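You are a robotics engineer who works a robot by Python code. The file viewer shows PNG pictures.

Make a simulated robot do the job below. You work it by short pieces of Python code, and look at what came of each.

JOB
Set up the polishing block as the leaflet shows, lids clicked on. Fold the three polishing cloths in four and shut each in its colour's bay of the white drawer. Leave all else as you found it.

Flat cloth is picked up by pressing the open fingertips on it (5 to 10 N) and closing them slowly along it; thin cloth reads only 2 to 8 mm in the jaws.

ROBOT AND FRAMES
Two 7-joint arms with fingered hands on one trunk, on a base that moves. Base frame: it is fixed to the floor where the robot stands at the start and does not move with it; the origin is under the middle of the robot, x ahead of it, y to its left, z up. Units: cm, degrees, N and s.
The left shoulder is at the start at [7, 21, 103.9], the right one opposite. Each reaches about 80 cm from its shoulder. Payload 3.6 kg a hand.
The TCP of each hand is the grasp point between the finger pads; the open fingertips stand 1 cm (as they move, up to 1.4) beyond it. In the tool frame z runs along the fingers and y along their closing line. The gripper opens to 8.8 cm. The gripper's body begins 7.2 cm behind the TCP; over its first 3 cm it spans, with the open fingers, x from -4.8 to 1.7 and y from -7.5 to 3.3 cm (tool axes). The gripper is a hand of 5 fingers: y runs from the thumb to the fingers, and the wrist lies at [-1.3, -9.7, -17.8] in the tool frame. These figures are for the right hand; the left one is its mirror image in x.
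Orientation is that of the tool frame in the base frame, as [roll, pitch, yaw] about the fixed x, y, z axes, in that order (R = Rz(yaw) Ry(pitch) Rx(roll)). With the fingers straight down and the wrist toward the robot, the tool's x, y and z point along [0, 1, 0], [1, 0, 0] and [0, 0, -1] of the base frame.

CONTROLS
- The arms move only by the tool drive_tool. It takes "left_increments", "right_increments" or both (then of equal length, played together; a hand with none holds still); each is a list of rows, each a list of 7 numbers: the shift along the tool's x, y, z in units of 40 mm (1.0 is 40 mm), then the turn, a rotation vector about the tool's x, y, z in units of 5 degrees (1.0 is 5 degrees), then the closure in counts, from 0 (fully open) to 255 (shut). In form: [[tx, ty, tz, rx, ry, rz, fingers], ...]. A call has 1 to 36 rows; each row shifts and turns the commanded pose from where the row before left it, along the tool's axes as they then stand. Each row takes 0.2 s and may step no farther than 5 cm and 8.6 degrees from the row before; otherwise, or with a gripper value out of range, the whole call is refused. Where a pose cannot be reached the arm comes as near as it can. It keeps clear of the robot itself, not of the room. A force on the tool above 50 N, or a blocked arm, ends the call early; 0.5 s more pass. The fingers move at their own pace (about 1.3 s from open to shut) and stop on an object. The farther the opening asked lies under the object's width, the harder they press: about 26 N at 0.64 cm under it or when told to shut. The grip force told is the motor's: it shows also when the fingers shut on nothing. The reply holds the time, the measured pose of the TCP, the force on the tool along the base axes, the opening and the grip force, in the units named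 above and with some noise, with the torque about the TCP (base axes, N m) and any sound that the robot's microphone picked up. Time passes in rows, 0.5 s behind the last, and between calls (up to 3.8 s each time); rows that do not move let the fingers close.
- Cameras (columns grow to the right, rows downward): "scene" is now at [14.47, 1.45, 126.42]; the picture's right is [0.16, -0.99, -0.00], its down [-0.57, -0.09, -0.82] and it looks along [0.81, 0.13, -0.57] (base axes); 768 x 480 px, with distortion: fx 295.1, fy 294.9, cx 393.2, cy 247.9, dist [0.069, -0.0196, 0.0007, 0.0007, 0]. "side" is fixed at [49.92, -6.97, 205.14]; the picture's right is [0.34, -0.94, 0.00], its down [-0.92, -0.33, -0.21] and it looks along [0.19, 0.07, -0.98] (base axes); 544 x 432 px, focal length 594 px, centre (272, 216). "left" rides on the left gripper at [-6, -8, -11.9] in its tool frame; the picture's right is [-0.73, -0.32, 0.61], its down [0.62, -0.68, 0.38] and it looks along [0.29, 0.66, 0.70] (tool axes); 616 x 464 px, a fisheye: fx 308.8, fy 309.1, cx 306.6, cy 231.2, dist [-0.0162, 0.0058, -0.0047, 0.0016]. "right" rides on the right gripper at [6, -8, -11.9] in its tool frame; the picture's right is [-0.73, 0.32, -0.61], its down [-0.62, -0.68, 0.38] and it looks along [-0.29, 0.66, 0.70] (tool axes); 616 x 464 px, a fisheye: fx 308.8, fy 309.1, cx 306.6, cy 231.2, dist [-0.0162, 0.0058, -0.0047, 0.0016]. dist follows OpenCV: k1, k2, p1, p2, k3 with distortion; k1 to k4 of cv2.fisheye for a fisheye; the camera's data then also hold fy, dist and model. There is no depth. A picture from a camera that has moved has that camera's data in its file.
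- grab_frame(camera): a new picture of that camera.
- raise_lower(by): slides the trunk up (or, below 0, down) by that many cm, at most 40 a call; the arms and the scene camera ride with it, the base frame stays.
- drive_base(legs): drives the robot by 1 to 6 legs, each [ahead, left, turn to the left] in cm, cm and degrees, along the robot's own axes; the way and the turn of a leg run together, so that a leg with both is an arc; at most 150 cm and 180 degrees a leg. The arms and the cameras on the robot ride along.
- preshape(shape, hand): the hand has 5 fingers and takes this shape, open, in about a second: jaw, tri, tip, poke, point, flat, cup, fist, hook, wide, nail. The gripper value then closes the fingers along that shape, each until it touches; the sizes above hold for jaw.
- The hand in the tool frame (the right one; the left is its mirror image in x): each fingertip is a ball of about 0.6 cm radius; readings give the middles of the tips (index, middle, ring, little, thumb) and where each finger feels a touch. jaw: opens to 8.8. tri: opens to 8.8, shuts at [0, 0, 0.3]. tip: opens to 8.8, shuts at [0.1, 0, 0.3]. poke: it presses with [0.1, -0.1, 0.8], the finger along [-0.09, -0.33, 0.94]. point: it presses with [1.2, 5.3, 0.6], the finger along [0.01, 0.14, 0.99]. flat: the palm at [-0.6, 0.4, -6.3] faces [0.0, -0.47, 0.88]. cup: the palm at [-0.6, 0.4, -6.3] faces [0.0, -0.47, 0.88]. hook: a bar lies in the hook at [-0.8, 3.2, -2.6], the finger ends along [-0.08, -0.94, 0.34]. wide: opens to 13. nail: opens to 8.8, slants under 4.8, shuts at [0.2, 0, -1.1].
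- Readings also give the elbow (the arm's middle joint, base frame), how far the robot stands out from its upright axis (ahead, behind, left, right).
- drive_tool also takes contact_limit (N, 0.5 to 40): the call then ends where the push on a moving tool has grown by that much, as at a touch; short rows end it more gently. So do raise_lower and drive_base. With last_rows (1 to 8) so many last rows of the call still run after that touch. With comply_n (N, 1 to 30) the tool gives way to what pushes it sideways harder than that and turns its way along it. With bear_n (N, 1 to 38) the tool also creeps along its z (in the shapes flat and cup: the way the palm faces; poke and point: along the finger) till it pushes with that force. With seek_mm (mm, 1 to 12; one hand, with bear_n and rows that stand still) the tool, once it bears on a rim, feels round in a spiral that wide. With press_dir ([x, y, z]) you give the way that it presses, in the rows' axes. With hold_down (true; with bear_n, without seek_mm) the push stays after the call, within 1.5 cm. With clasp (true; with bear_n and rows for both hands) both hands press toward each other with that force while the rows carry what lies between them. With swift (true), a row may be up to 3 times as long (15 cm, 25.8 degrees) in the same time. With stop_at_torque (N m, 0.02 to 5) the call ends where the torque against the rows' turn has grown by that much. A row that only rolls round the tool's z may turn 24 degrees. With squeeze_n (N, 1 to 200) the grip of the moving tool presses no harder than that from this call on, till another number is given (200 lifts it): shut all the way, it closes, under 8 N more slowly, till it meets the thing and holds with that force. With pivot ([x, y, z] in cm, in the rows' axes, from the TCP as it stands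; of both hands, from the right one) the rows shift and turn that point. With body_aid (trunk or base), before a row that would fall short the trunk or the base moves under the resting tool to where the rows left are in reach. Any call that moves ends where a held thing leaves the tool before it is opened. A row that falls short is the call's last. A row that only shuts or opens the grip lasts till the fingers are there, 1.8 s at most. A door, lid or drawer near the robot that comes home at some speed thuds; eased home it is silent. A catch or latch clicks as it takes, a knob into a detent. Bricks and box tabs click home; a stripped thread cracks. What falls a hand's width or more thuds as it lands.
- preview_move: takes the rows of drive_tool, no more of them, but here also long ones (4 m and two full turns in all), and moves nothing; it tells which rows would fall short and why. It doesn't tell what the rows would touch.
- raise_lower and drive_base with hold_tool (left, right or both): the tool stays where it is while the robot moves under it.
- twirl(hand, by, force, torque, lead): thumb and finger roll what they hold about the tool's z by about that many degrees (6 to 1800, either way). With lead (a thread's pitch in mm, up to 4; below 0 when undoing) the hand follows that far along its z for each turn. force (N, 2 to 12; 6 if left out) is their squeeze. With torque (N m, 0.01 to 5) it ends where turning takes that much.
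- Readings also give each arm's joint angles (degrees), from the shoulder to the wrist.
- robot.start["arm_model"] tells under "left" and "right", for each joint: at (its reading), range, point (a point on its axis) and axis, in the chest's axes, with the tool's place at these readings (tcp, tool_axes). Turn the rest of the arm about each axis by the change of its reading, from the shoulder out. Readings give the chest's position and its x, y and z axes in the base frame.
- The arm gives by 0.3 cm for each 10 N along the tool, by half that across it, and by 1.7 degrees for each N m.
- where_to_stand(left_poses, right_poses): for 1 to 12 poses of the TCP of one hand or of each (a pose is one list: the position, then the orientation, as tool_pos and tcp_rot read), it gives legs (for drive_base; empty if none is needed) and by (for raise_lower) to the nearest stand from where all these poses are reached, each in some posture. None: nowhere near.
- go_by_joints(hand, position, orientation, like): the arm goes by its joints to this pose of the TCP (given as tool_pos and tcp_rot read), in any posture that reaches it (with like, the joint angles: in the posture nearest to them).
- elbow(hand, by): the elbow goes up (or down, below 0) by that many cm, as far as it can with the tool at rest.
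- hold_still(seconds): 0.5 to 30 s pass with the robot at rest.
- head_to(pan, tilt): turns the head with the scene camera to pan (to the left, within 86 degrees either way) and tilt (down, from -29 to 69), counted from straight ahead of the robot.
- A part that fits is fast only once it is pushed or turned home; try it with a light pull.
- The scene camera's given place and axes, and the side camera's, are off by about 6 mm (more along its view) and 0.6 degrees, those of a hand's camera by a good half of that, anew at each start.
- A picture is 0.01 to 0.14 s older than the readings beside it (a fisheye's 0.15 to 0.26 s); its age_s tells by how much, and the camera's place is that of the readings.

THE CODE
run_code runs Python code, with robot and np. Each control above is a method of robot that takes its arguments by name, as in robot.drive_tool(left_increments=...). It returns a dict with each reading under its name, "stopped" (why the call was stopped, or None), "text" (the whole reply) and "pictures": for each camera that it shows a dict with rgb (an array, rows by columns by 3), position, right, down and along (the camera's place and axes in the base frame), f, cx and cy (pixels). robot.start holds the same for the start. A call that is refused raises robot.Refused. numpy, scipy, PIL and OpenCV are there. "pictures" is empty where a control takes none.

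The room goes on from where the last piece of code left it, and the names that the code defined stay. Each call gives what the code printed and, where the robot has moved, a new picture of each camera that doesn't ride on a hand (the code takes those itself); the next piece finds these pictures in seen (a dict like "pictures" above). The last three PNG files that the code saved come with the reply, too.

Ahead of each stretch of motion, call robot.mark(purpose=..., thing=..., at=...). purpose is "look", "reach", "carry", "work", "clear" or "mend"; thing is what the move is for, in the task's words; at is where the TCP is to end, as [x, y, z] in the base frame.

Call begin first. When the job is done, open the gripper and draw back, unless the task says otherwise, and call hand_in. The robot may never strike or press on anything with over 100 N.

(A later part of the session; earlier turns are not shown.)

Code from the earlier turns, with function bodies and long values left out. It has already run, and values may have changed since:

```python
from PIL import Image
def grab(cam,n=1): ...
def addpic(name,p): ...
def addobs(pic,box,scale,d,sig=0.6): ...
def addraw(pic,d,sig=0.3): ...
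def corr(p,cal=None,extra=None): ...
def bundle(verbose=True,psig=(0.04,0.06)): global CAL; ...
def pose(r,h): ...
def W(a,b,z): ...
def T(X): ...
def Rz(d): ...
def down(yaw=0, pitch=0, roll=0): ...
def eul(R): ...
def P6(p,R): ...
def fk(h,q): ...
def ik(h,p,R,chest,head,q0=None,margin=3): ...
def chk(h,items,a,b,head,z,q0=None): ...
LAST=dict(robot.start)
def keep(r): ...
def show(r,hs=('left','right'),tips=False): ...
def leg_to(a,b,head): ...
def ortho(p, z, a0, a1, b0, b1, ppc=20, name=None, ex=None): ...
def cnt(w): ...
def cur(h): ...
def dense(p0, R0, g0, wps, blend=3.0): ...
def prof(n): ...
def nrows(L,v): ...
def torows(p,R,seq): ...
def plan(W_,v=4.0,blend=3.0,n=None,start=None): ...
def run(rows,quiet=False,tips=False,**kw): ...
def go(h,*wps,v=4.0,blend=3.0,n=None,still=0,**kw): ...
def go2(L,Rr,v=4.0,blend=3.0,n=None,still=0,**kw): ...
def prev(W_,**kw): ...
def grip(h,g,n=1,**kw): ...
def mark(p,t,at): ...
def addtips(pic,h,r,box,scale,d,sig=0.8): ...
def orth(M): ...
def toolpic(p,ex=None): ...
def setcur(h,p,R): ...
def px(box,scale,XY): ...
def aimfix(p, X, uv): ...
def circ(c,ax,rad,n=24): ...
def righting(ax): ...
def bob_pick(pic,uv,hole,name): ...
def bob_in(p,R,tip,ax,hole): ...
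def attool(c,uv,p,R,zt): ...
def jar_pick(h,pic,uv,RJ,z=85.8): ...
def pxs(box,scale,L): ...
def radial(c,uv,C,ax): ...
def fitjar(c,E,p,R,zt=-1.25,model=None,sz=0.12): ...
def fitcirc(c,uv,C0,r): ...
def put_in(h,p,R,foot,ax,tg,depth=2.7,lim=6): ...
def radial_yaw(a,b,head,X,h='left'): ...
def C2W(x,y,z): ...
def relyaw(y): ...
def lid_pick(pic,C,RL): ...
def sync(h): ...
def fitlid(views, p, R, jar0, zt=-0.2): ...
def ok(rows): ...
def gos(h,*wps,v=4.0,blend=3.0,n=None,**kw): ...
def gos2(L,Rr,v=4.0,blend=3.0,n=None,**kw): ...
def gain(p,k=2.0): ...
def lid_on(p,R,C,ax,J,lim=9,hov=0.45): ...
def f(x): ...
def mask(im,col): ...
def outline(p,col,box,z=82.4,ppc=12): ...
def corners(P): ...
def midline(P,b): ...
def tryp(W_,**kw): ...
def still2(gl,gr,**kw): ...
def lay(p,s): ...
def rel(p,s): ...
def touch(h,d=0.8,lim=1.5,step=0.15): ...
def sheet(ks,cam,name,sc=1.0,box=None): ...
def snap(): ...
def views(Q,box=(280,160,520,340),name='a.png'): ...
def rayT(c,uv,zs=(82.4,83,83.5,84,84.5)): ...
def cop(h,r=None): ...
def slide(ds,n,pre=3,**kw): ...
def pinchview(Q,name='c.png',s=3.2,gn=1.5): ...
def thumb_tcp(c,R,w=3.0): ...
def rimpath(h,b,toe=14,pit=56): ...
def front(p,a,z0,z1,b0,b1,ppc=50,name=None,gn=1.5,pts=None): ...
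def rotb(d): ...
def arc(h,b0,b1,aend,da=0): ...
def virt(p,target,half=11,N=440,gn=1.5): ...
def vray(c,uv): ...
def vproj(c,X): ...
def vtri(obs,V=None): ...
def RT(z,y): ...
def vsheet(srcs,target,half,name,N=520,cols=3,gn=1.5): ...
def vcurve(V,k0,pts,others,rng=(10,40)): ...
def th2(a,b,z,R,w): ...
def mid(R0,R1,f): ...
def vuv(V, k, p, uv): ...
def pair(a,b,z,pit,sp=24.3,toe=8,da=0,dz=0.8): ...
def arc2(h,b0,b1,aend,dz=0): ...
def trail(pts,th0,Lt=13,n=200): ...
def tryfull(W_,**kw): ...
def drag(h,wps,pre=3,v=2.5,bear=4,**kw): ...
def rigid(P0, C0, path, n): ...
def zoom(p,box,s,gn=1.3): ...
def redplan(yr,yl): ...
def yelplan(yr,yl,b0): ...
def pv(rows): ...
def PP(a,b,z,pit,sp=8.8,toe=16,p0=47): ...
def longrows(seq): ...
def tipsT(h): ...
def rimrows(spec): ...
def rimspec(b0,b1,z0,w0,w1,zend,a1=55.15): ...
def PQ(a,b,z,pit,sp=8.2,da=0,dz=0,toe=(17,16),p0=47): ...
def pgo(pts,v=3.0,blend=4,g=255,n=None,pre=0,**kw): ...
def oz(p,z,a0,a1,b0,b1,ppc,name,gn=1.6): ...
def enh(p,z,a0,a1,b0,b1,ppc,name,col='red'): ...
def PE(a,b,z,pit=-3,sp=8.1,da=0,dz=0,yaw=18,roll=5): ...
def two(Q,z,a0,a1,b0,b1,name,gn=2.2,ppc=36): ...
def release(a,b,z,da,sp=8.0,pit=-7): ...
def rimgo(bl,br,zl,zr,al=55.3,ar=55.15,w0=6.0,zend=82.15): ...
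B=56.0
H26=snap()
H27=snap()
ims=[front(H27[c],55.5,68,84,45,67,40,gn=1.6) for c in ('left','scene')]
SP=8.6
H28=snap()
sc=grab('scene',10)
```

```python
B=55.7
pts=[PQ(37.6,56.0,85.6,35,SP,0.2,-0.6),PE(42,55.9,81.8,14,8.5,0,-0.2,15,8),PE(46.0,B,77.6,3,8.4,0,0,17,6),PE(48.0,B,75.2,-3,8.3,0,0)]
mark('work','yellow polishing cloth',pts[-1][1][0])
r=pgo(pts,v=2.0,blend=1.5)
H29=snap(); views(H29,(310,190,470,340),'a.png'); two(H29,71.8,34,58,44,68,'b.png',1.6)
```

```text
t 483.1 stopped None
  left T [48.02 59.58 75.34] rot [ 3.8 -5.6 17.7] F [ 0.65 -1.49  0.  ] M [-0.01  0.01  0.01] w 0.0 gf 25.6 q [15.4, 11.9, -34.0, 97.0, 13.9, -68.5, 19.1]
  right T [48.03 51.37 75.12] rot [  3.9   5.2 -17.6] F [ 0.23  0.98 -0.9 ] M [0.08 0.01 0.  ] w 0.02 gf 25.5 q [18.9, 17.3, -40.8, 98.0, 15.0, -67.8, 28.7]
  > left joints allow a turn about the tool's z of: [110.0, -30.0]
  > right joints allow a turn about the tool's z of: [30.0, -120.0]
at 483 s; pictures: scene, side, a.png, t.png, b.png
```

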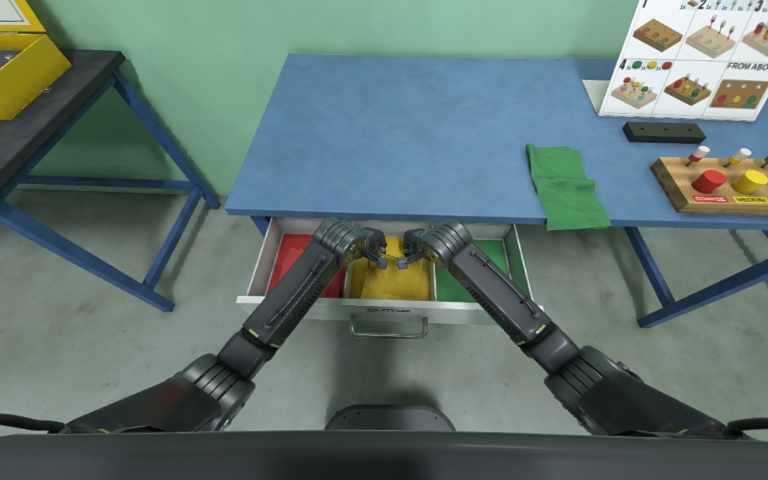

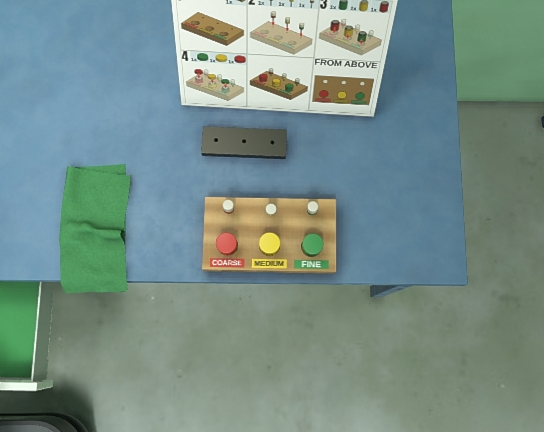

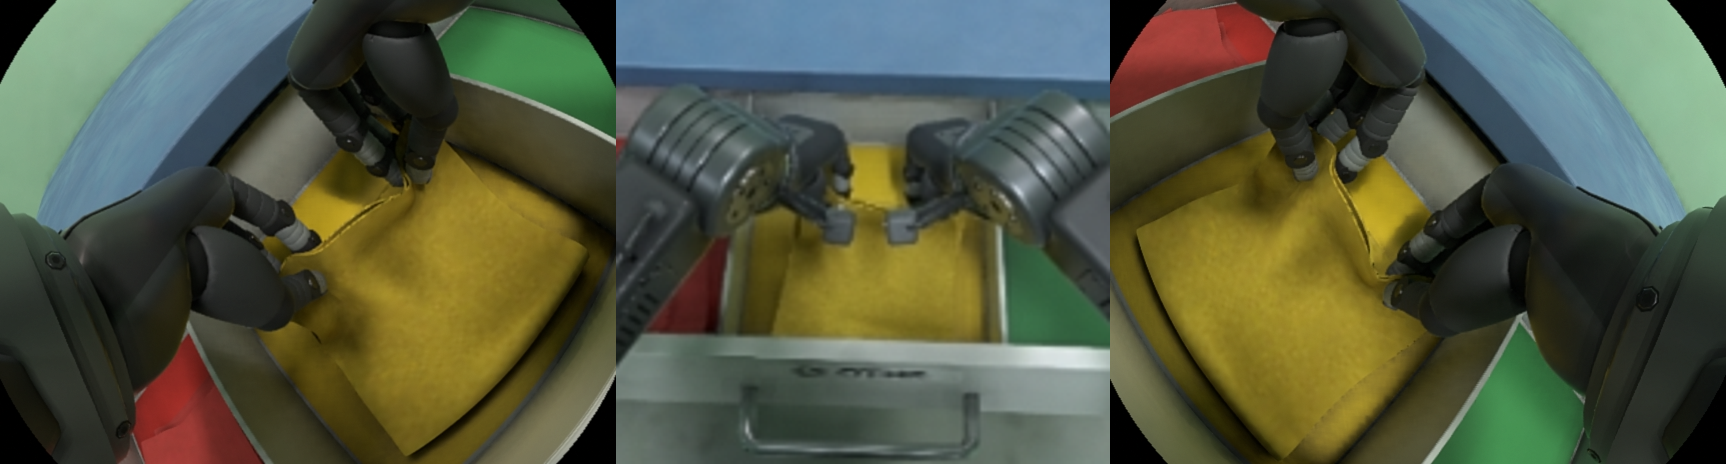

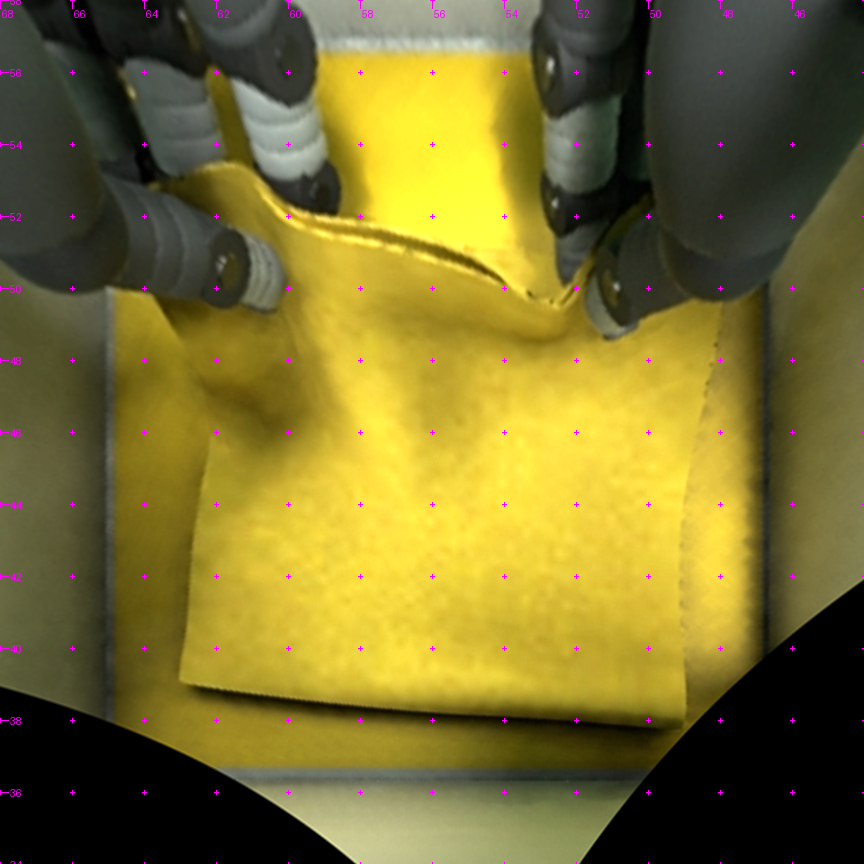

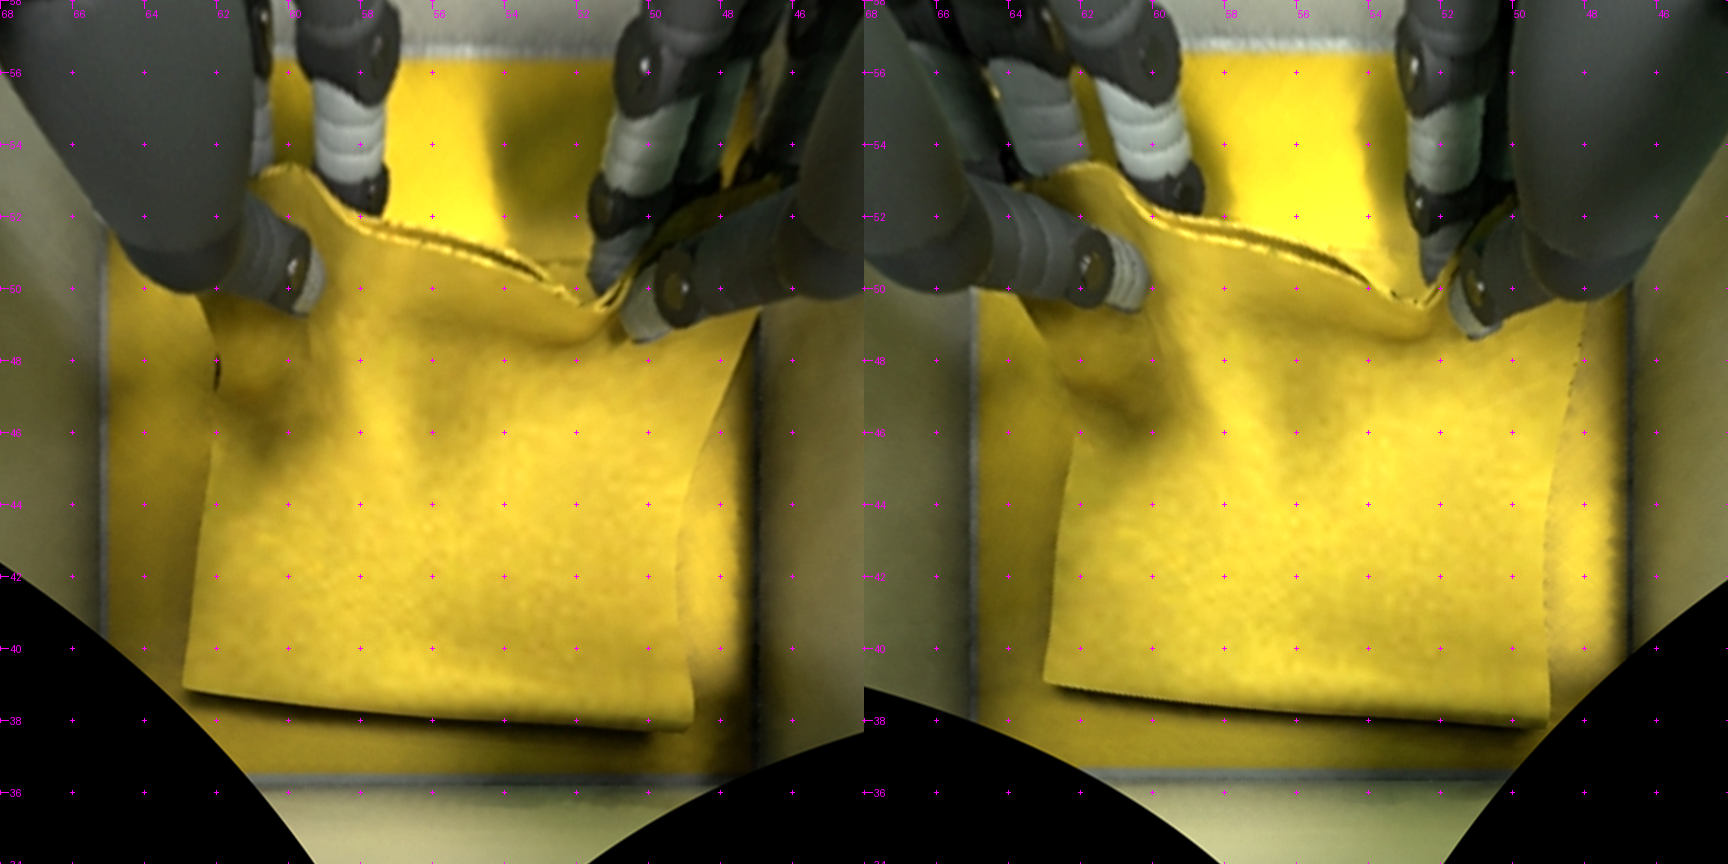

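```python
pts=[PE(49.1,B,73.5,-5,8.3,0.1,0)]
mark('work','yellow polishing cloth',pts[-1][1][0])
r=pgo(pts,v=0.8,blend=2,contact_limit=5)
def release(a,b,z,da,sp=8.0,pit=-7,fw=1.0,wm=4.3):
    steps=[(0.0,0.0,1.5),(0.15,0.1,2.4),(0.35,0.4,3.1),(0.6,0.9,wm),(0.8,1.8,wm),(0.6,3.2,wm),(-0.3,5.0,wm)]
    S=[PE(a+x*fw,b,z+y,pit+ (0 if y<2 else 1.5*(y-1.8)),sp,da,0)+(cnt(w),) for x,y,w in steps]
    rows={'left':torows(*cur('left'),[(*s[0],s[2]) for s in S]),'right':torows(*cur('right'),[(*s[1],s[2]) for s in S])}
    ok(rows); return run(rows)
if not r['stopped']:
    mark('clear','yellow polishing cloth',W(49,B-4,78.5))
    r=release(49.1,B,73.5,0.1,8.3,-5,0.6,3.7)
H30=snap(); views(H30,(310,190,470,340),'a.png'); two(H30,71.8,34,58,44,68,'b.png',1.6)
```

```text
t 484.8 stopped None
  left T [49.26 59.91 73.36] rot [ 5.9 -5.7 17.7] F [-0.17 -1.42 -0.7 ] M [-0.02  0.03  0.  ] w 0.0 gf 25.9 q [19.9, 13.6, -37.8, 90.1, 17.9, -65.4, 20.8]
  right T [49.23 51.68 73.45] rot [  5.7   5.9 -17.9] F [-0.49  1.02 -0.3 ] M [0.05 0.02 0.01] w 0.02 gf 25.7 q [20.5, 16.0, -40.9, 91.9, 17.4, -65.1, 26.6]
  > left joints allow a turn about the tool's z of: [100.0, -30.0]
  > right joints allow a turn about the tool's z of: [30.0, -100.0]
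t 486.8 stopped None
  left T [49.05 60.02 78.31] rot [ 1.1 -5.1 18.1] F [-0.85  0.29 -0.1 ] M [ 0.01 -0.    0.02] w 3.57 gf 0.0 q [19.0, 15.5, -36.9, 101.1, 15.5, -70.2, 23.0]
  right T [48.81 51.67 78.54] rot [  1.1   5.  -17.6] F [ 0.89  0.12 -0.5 ] M [-0.02  0.03 -0.01] w 3.58 gf 0.1 q [20.0, 17.7, -40.0, 102.7, 14.2, -71.0, 29.3]
  > left joints allow a turn about the tool's z of: [120.0, -30.0]
  > right joints allow a turn about the tool's z of: [20.0, -130.0]
at 487 s; pictures: scene, side, a.png, t.png, b.png
```

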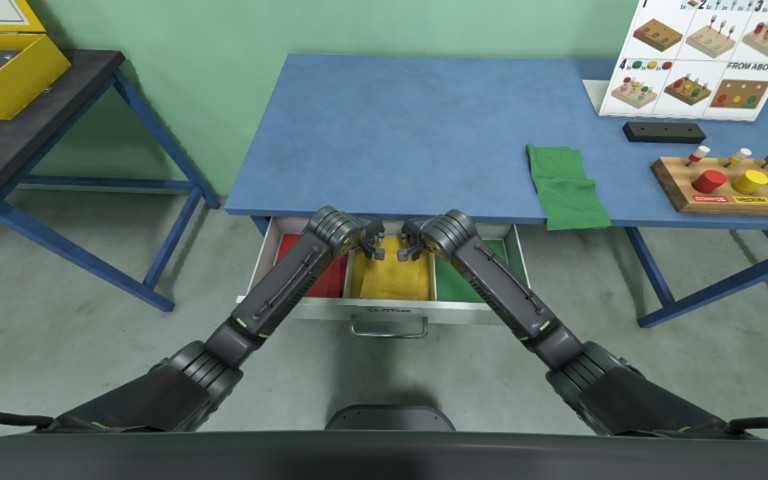

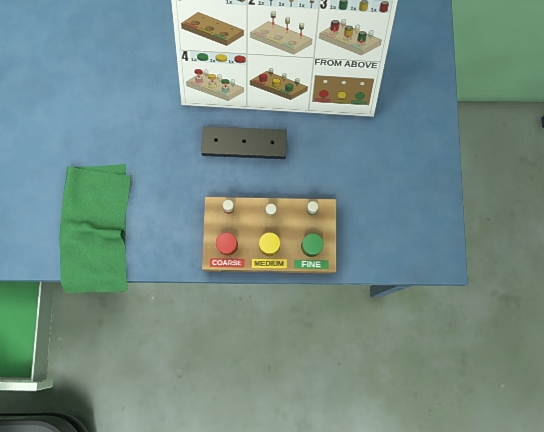

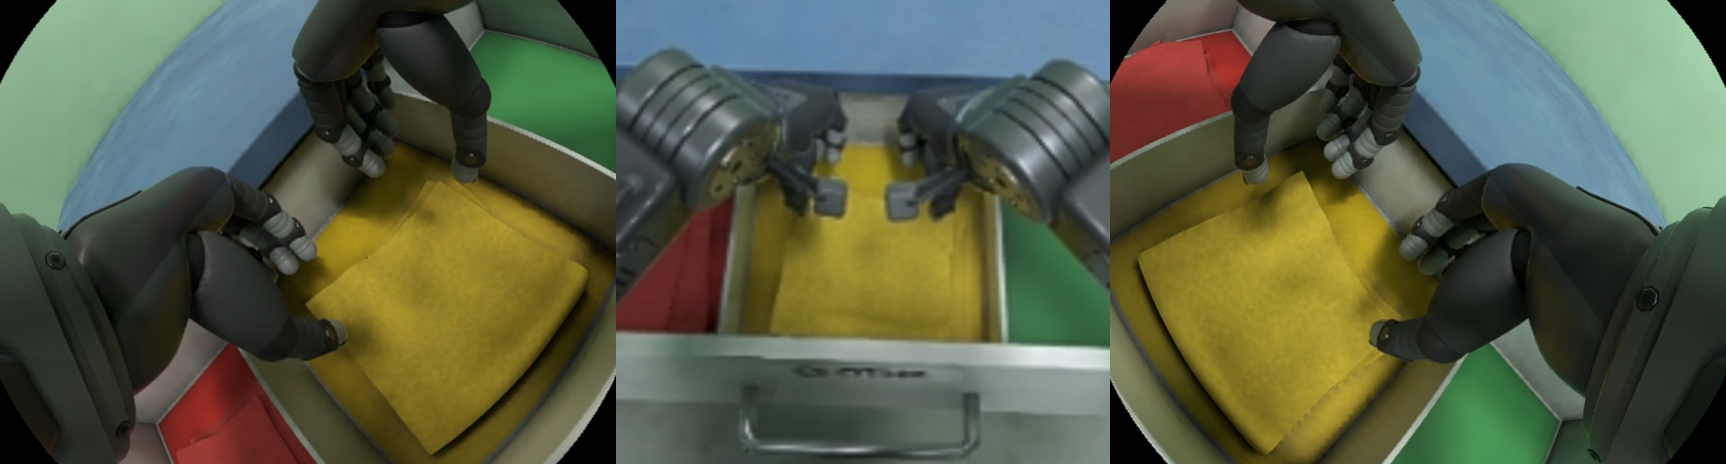

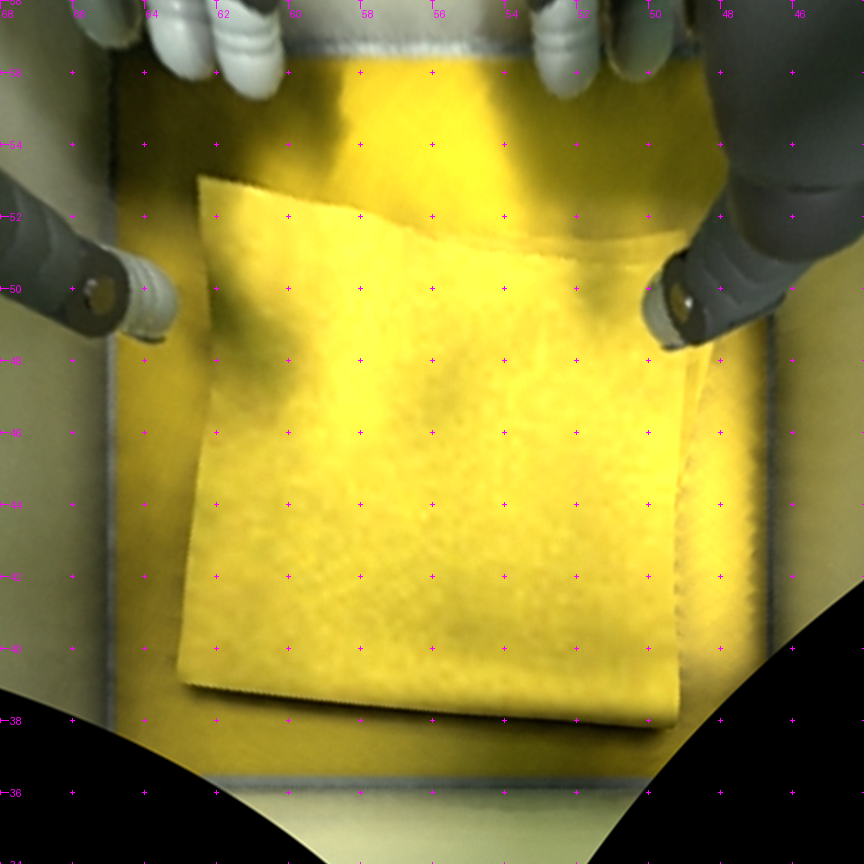

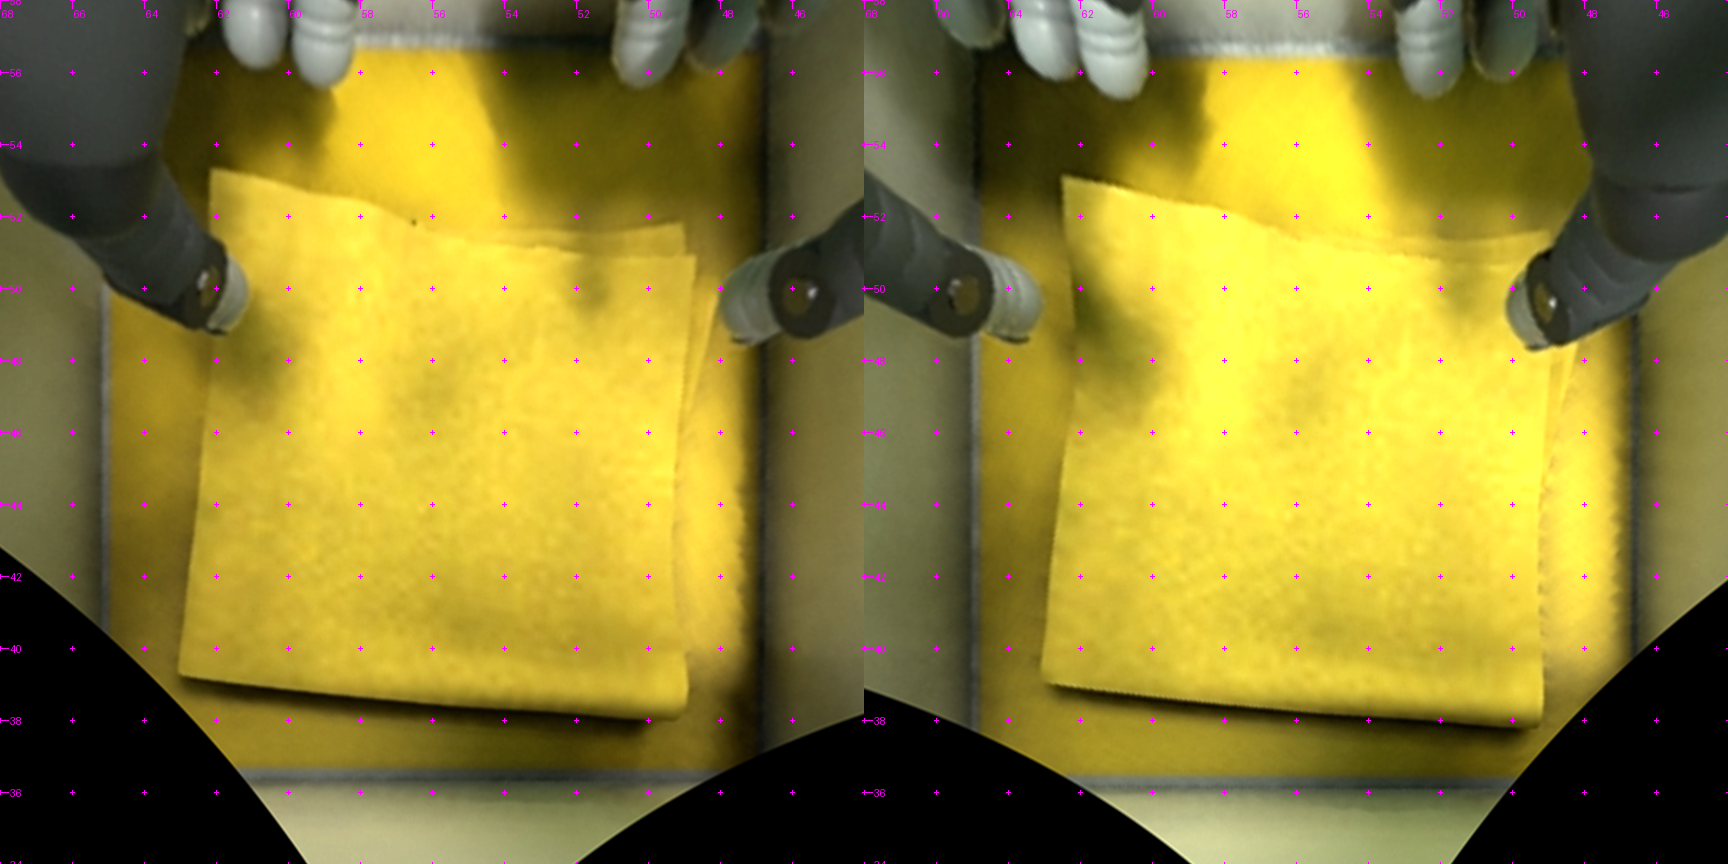

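```python
pts=[PE(48.0,B,82.5,9,8.2,0,0,17,7),PQ(49.5,B,85.5,47,8.0)]
mark('clear','yellow polishing cloth',pts[-1][1][0])
r=pgo(pts,v=3.5,blend=3,g=cnt(5.8))
mark('reach','green polishing cloth',W(49.5,9,85.5))
r=keep(robot.drive_base(legs=[leg_to(-1.0,13.0,1.0)])); show(r)
H31=snap(); sd=grab('side',2); views(H31,(280,170,500,350),'a.png')
ims=[front(H31[c],54.3,77,86,3.5,22.5,48,gn=1.6) for c in ('left','right')]
Image.fromarray(np.hstack(ims)).save('b.png'); ortho(sd,82,50,62,2,24,45,'c.png')
for h in ('left','right'): print(tipsT(h),T(corr(H31[h])['position']))
print(T(LAST['chest position']),LAST['robot x, y, heading'])
```

```text
t 489.4 stopped None
  left T [49.28 59.55 85.51] rot [-46.8  -6.9  16.4] F [-0.07 -0.51 -0.3 ] M [-0.02 -0.03 -0.02] w 5.99 gf 0.0 q [-5.1, 11.6, -28.3, 111.6, -28.4, -21.3, 35.4]
  right T [49.37 51.55 85.25] rot [-46.8   6.6 -15.6] F [-0.48 -0.15 -0.5 ] M [-0.04 -0.01  0.02] w 5.83 gf 0.1 q [-4.5, 13.5, -31.1, 111.9, -40.3, -25.2, 48.5]
  > left joints allow a turn about the tool's z of: [120.0, -20.0]
  > right joints allow a turn about the tool's z of: [20.0, -120.0]
t 491.8 stopped None
  left T [49.39 17.68 85.62] rot [-46.7  -6.5  15.7] F [ 0.22  0.03 -0.6 ] M [ 0.05 -0.02  0.02] w 5.99 gf 0.1 q [-5.1, 11.7, -28.2, 111.7, -28.3, -21.3, 35.5]
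  right T [49.45  9.8  85.35] rot [-46.7   7.1 -16.2] F [-0.03  0.54  0.5 ] M [ 0.01 -0.    0.03] w 5.83 gf 0.1 q [-4.4, 13.3, -31.3, 111.9, -40.4, -25.4, 48.4]
[[51.85 16.46 87.97]
 [52.16 17.69 87.95]
 [52.38 19.29 88.18]
 [52.01 20.57 88.86]
 [47.21 18.34 82.72]] [34.07 16.   87.74]
[[51.81 11.1  87.68]
 [52.26  9.7  87.68]
 [52.41  8.29 87.9 ]
 [52.15  6.85 88.75]
 [47.4   9.27 82.65]] [34.4  11.06 87.81]
[ -0.63  12.04 118.12] [-4.81, 11.25, 20.9]
at 492 s; pictures: scene, side, a.png, b.png, c.png
```

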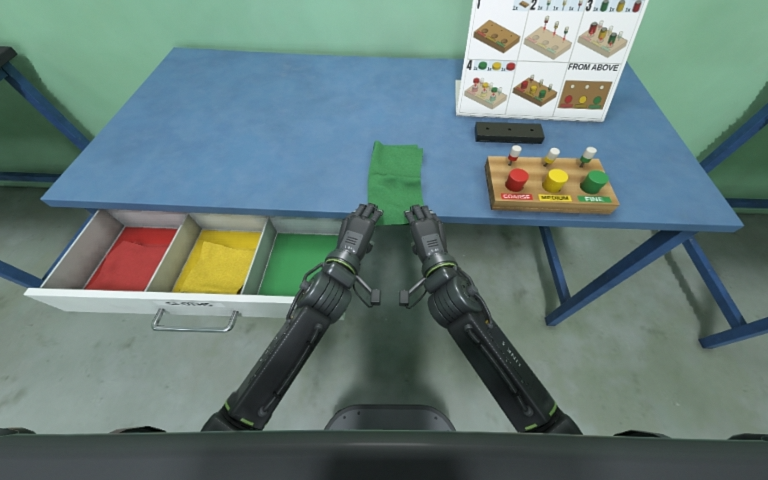

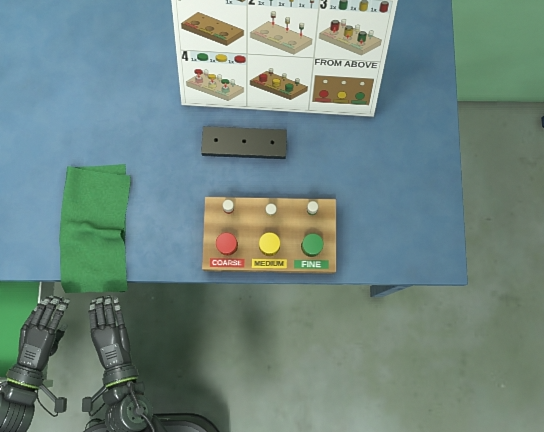

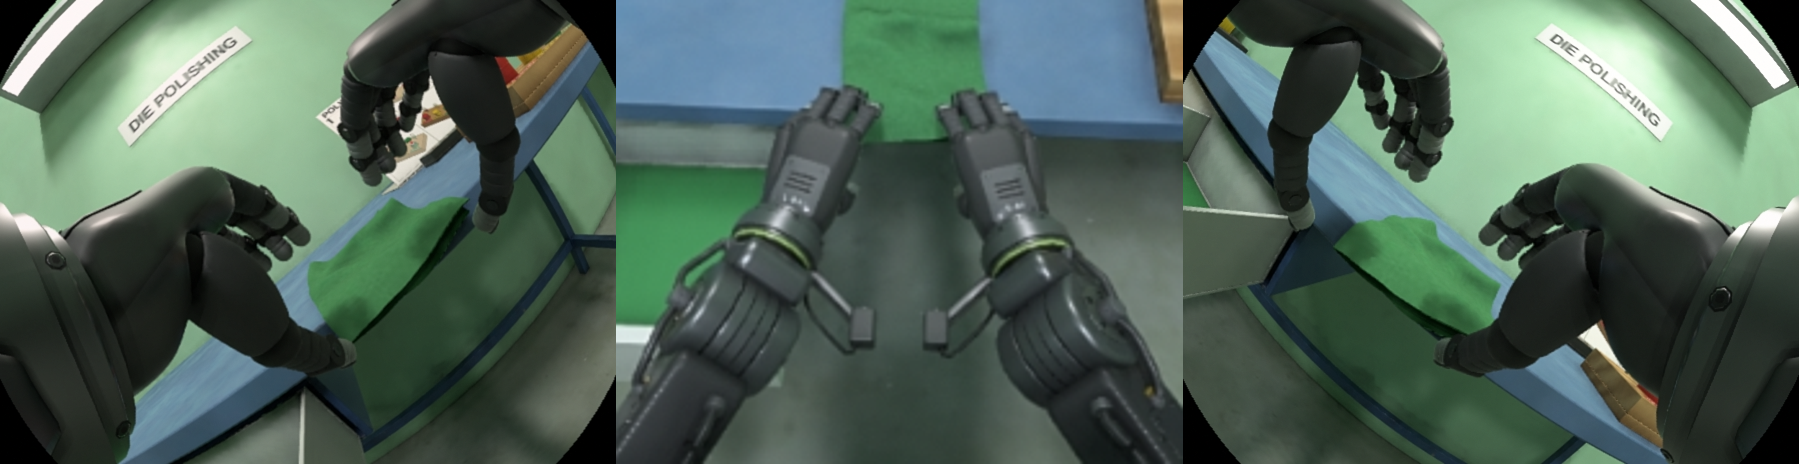

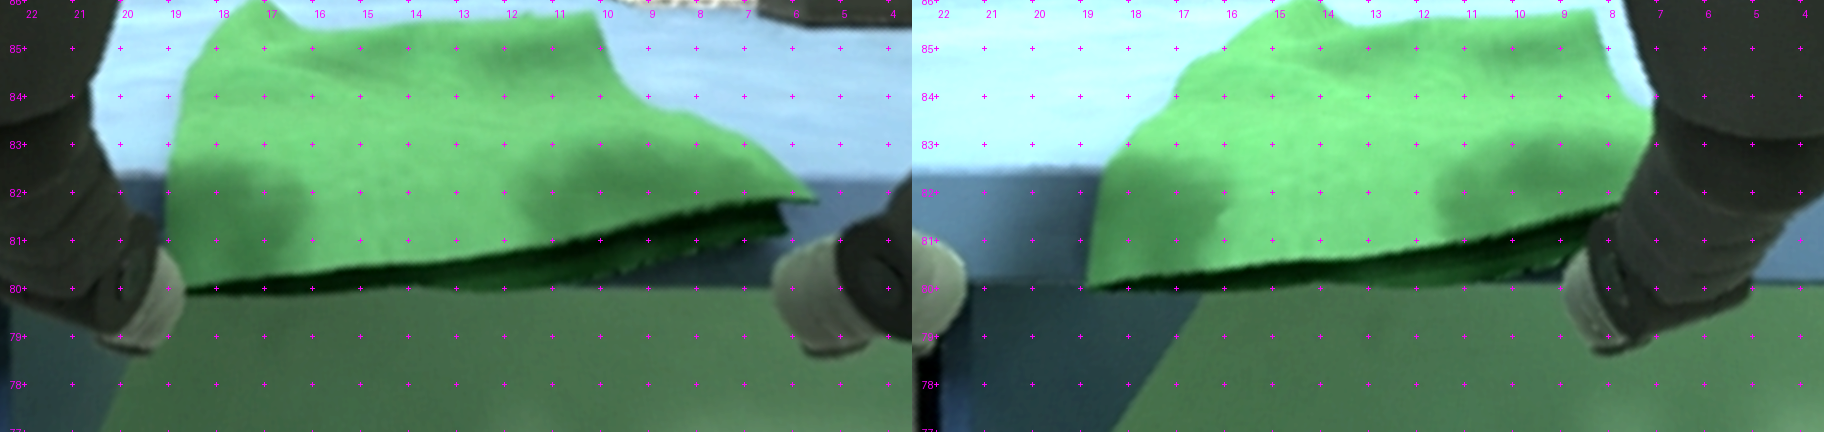

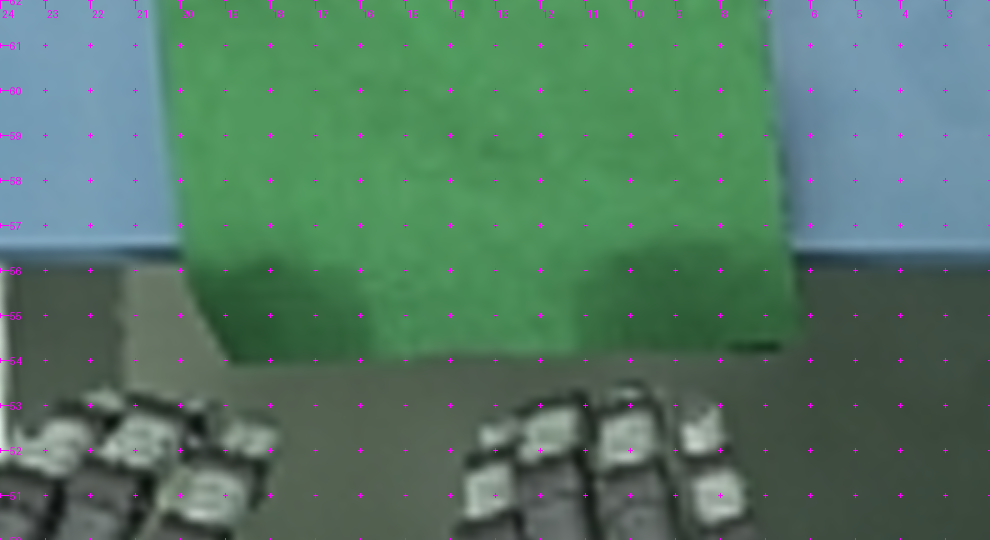

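```python
mark('reach','green polishing cloth',W(55.4,8.3,82.8))
r=rimgo(17.1,8.4,78.35,78.9,al=55.1,ar=55.2,w0=6.3)
H32=snap(); views(H32,(280,170,500,350),'a.png')
ims=[front(H32[c],54.4,79,87,3.5,22.5,48,gn=1.6) for c in ('left','right')]
Image.fromarray(np.hstack(ims)).save('b.png')
for h in ('left','right'): print(tipsT(h))
```

```text
t 495.8 stopped None
  left T [55.38 17.16 82.79] rot [-46.8  -6.8  16.1] F [-0.04 -0.73  0.6 ] M [-0.01 -0.02  0.  ] w 0.11 gf 26.4 q [4.2, 7.3, -27.1, 95.7, -27.6, -14.7, 35.9]
   tips [[-0.5, 0.54, 0.31], [0.91, 0.18, 0.39], [2.31, 0.03, 0.14], [3.59, 0.09, -0.97], [-0.09, -0.56, 0.07]]
  right T [55.59  8.7  83.09] rot [-46.7   6.4 -15.5] F [ 1.1  -0.17 -0.1 ] M [0.02 0.02 0.01] w 0.33 gf 26.4 q [3.1, 10.6, -27.5, 98.3, -39.6, -18.6, 50.2]
   tips [[0.52, 0.81, 0.27], [-0.82, 0.79, 0.27], [-2.3, 0.34, -0.01], [-3.54, 0.48, -1.1], [0.09, -0.44, 0.11]]
  > left joints allow a turn about the tool's z of: [280.0, -10.0]
  > right joints allow a turn about the tool's z of: [20.0, -130.0]
[[55.81 16.51 82.97]
 [56.04 17.91 82.66]
 [56.18 19.34 82.72]
 [55.81 20.78 83.53]
 [55.04 17.17 82.33]]
[[56.16  9.41 83.5 ]
 [56.52  8.12 83.49]
 [56.45  6.56 83.36]
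 [56.12  5.17 84.21]
 [55.35  8.72 82.69]]
at 497 s; pictures: scene, side, a.png, b.png
```

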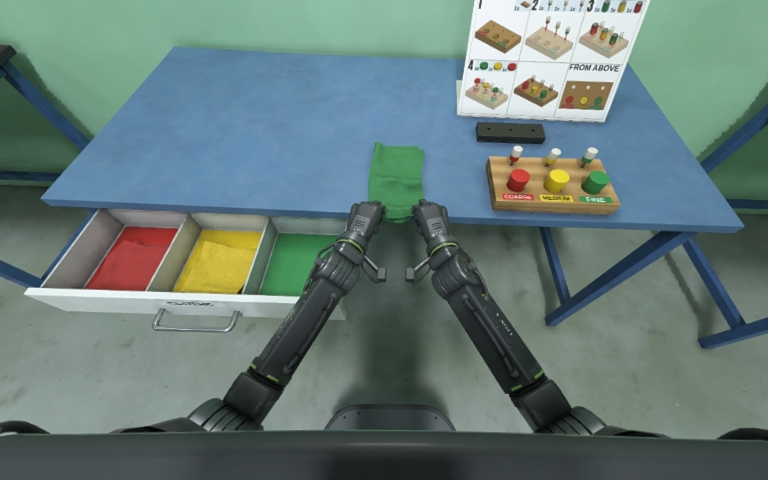

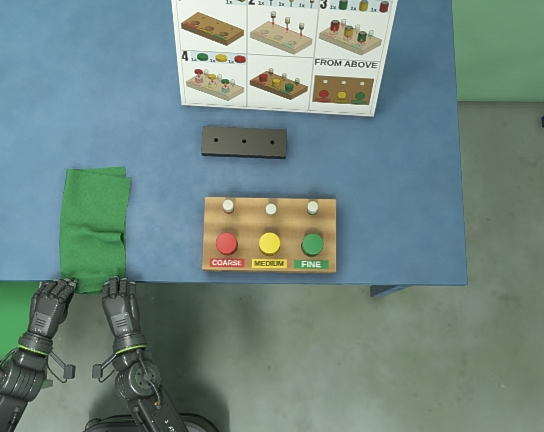

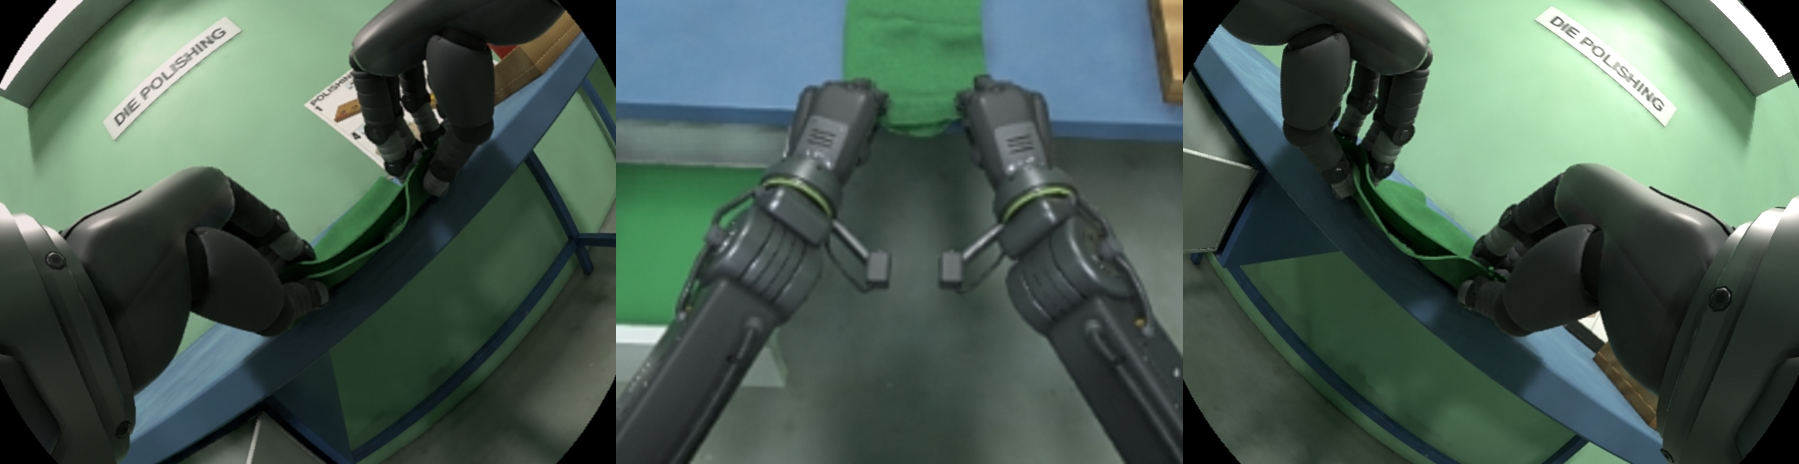

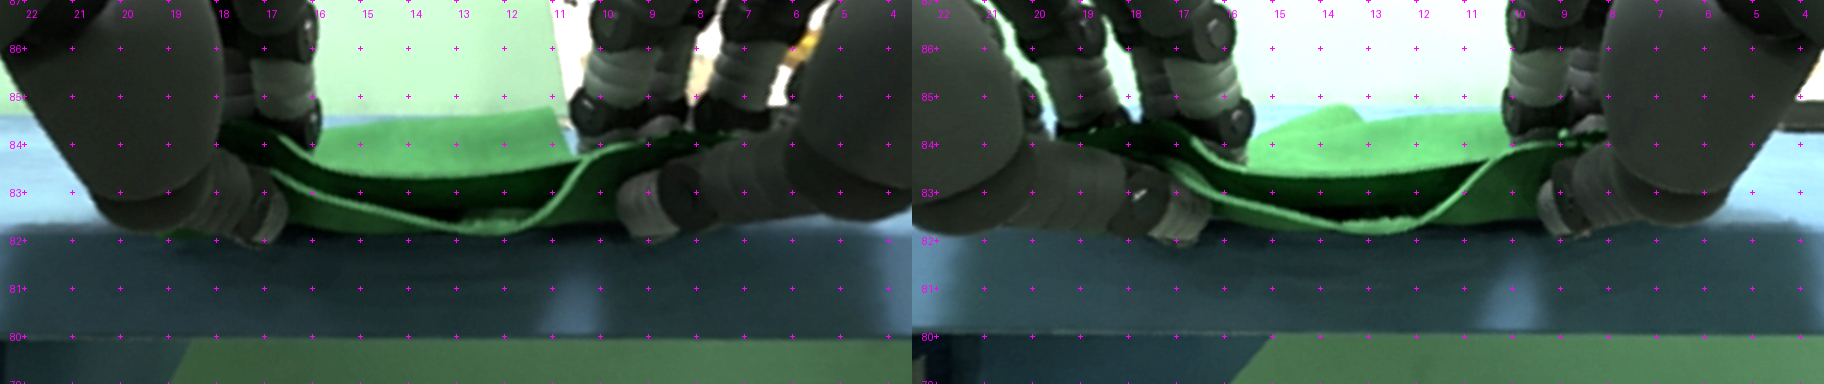

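```python
B=12.9; SP=8.5
mark('carry','green polishing cloth',W(52.5,B-4.3,110))
r=pgo([PQ(55.2,B,86,47,SP,-0.1,-0.4),PQ(54.3,B,98,45,SP,0,-0.6),PQ(54.6,B,108.3,43,SP,0,-0.6),PQ(52.5,B,109.8,43,SP,0,-0.6)],v=3.0,tips=True)
H33=snap(); H33=snap(); views(H33,(280,60,500,330),'a.png')
ims=[front(H33[c],53.5,78,114,2,24,22,gn=1.6) for c in ('left','scene','right')]
Image.fromarray(np.hstack(ims)).save('b.png')
for c in H33: print(T(corr(H33[c])['position']))
sd=grab('side',2); ortho(sd,84,44,62,0,26,40,'c.png')
```

```text
t 499.3 stopped None
  left T [ 52.54  17.27 109.4 ] rot [-42.8  -7.8  15.5] F [ 0.63 -0.01  0.2 ] M [-0.01 -0.01 -0.06] w 0.01 gf 26.6 q [32.1, 14.0, -32.1, 130.4, 1.4, -73.1, 28.4]
   tips [[-0.59, 0.8, 0.33], [0.75, 0.2, 0.38], [2.3, -0.04, 0.16], [3.63, -0.02, -1.06], [-0.12, -0.33, 0.11]]
  right T [ 52.39   8.6  109.88] rot [-42.7   7.  -14.3] F [-0.18  1.01  0.  ] M [ 0.01  0.03 -0.03] w 0.19 gf 26.4 q [33.2, 18.0, -32.7, 133.6, -1.4, -77.5, 33.2]
   tips [[0.47, 0.95, 0.29], [-0.88, 0.75, 0.35], [-2.29, 0.22, 0.04], [-3.64, 0.21, -1.02], [0.09, -0.44, 0.11]]
  > left joints allow a turn about the tool's z of: [310.0, -20.0]
  > right joints allow a turn about the tool's z of: [10.0, -300.0]
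[ 11.94  12.85 136.93]
[ 37.36  15.5  112.76]
[ 37.51  10.38 113.15]
at 502 s; pictures: scene, side, a.png, b.png, c.png
```

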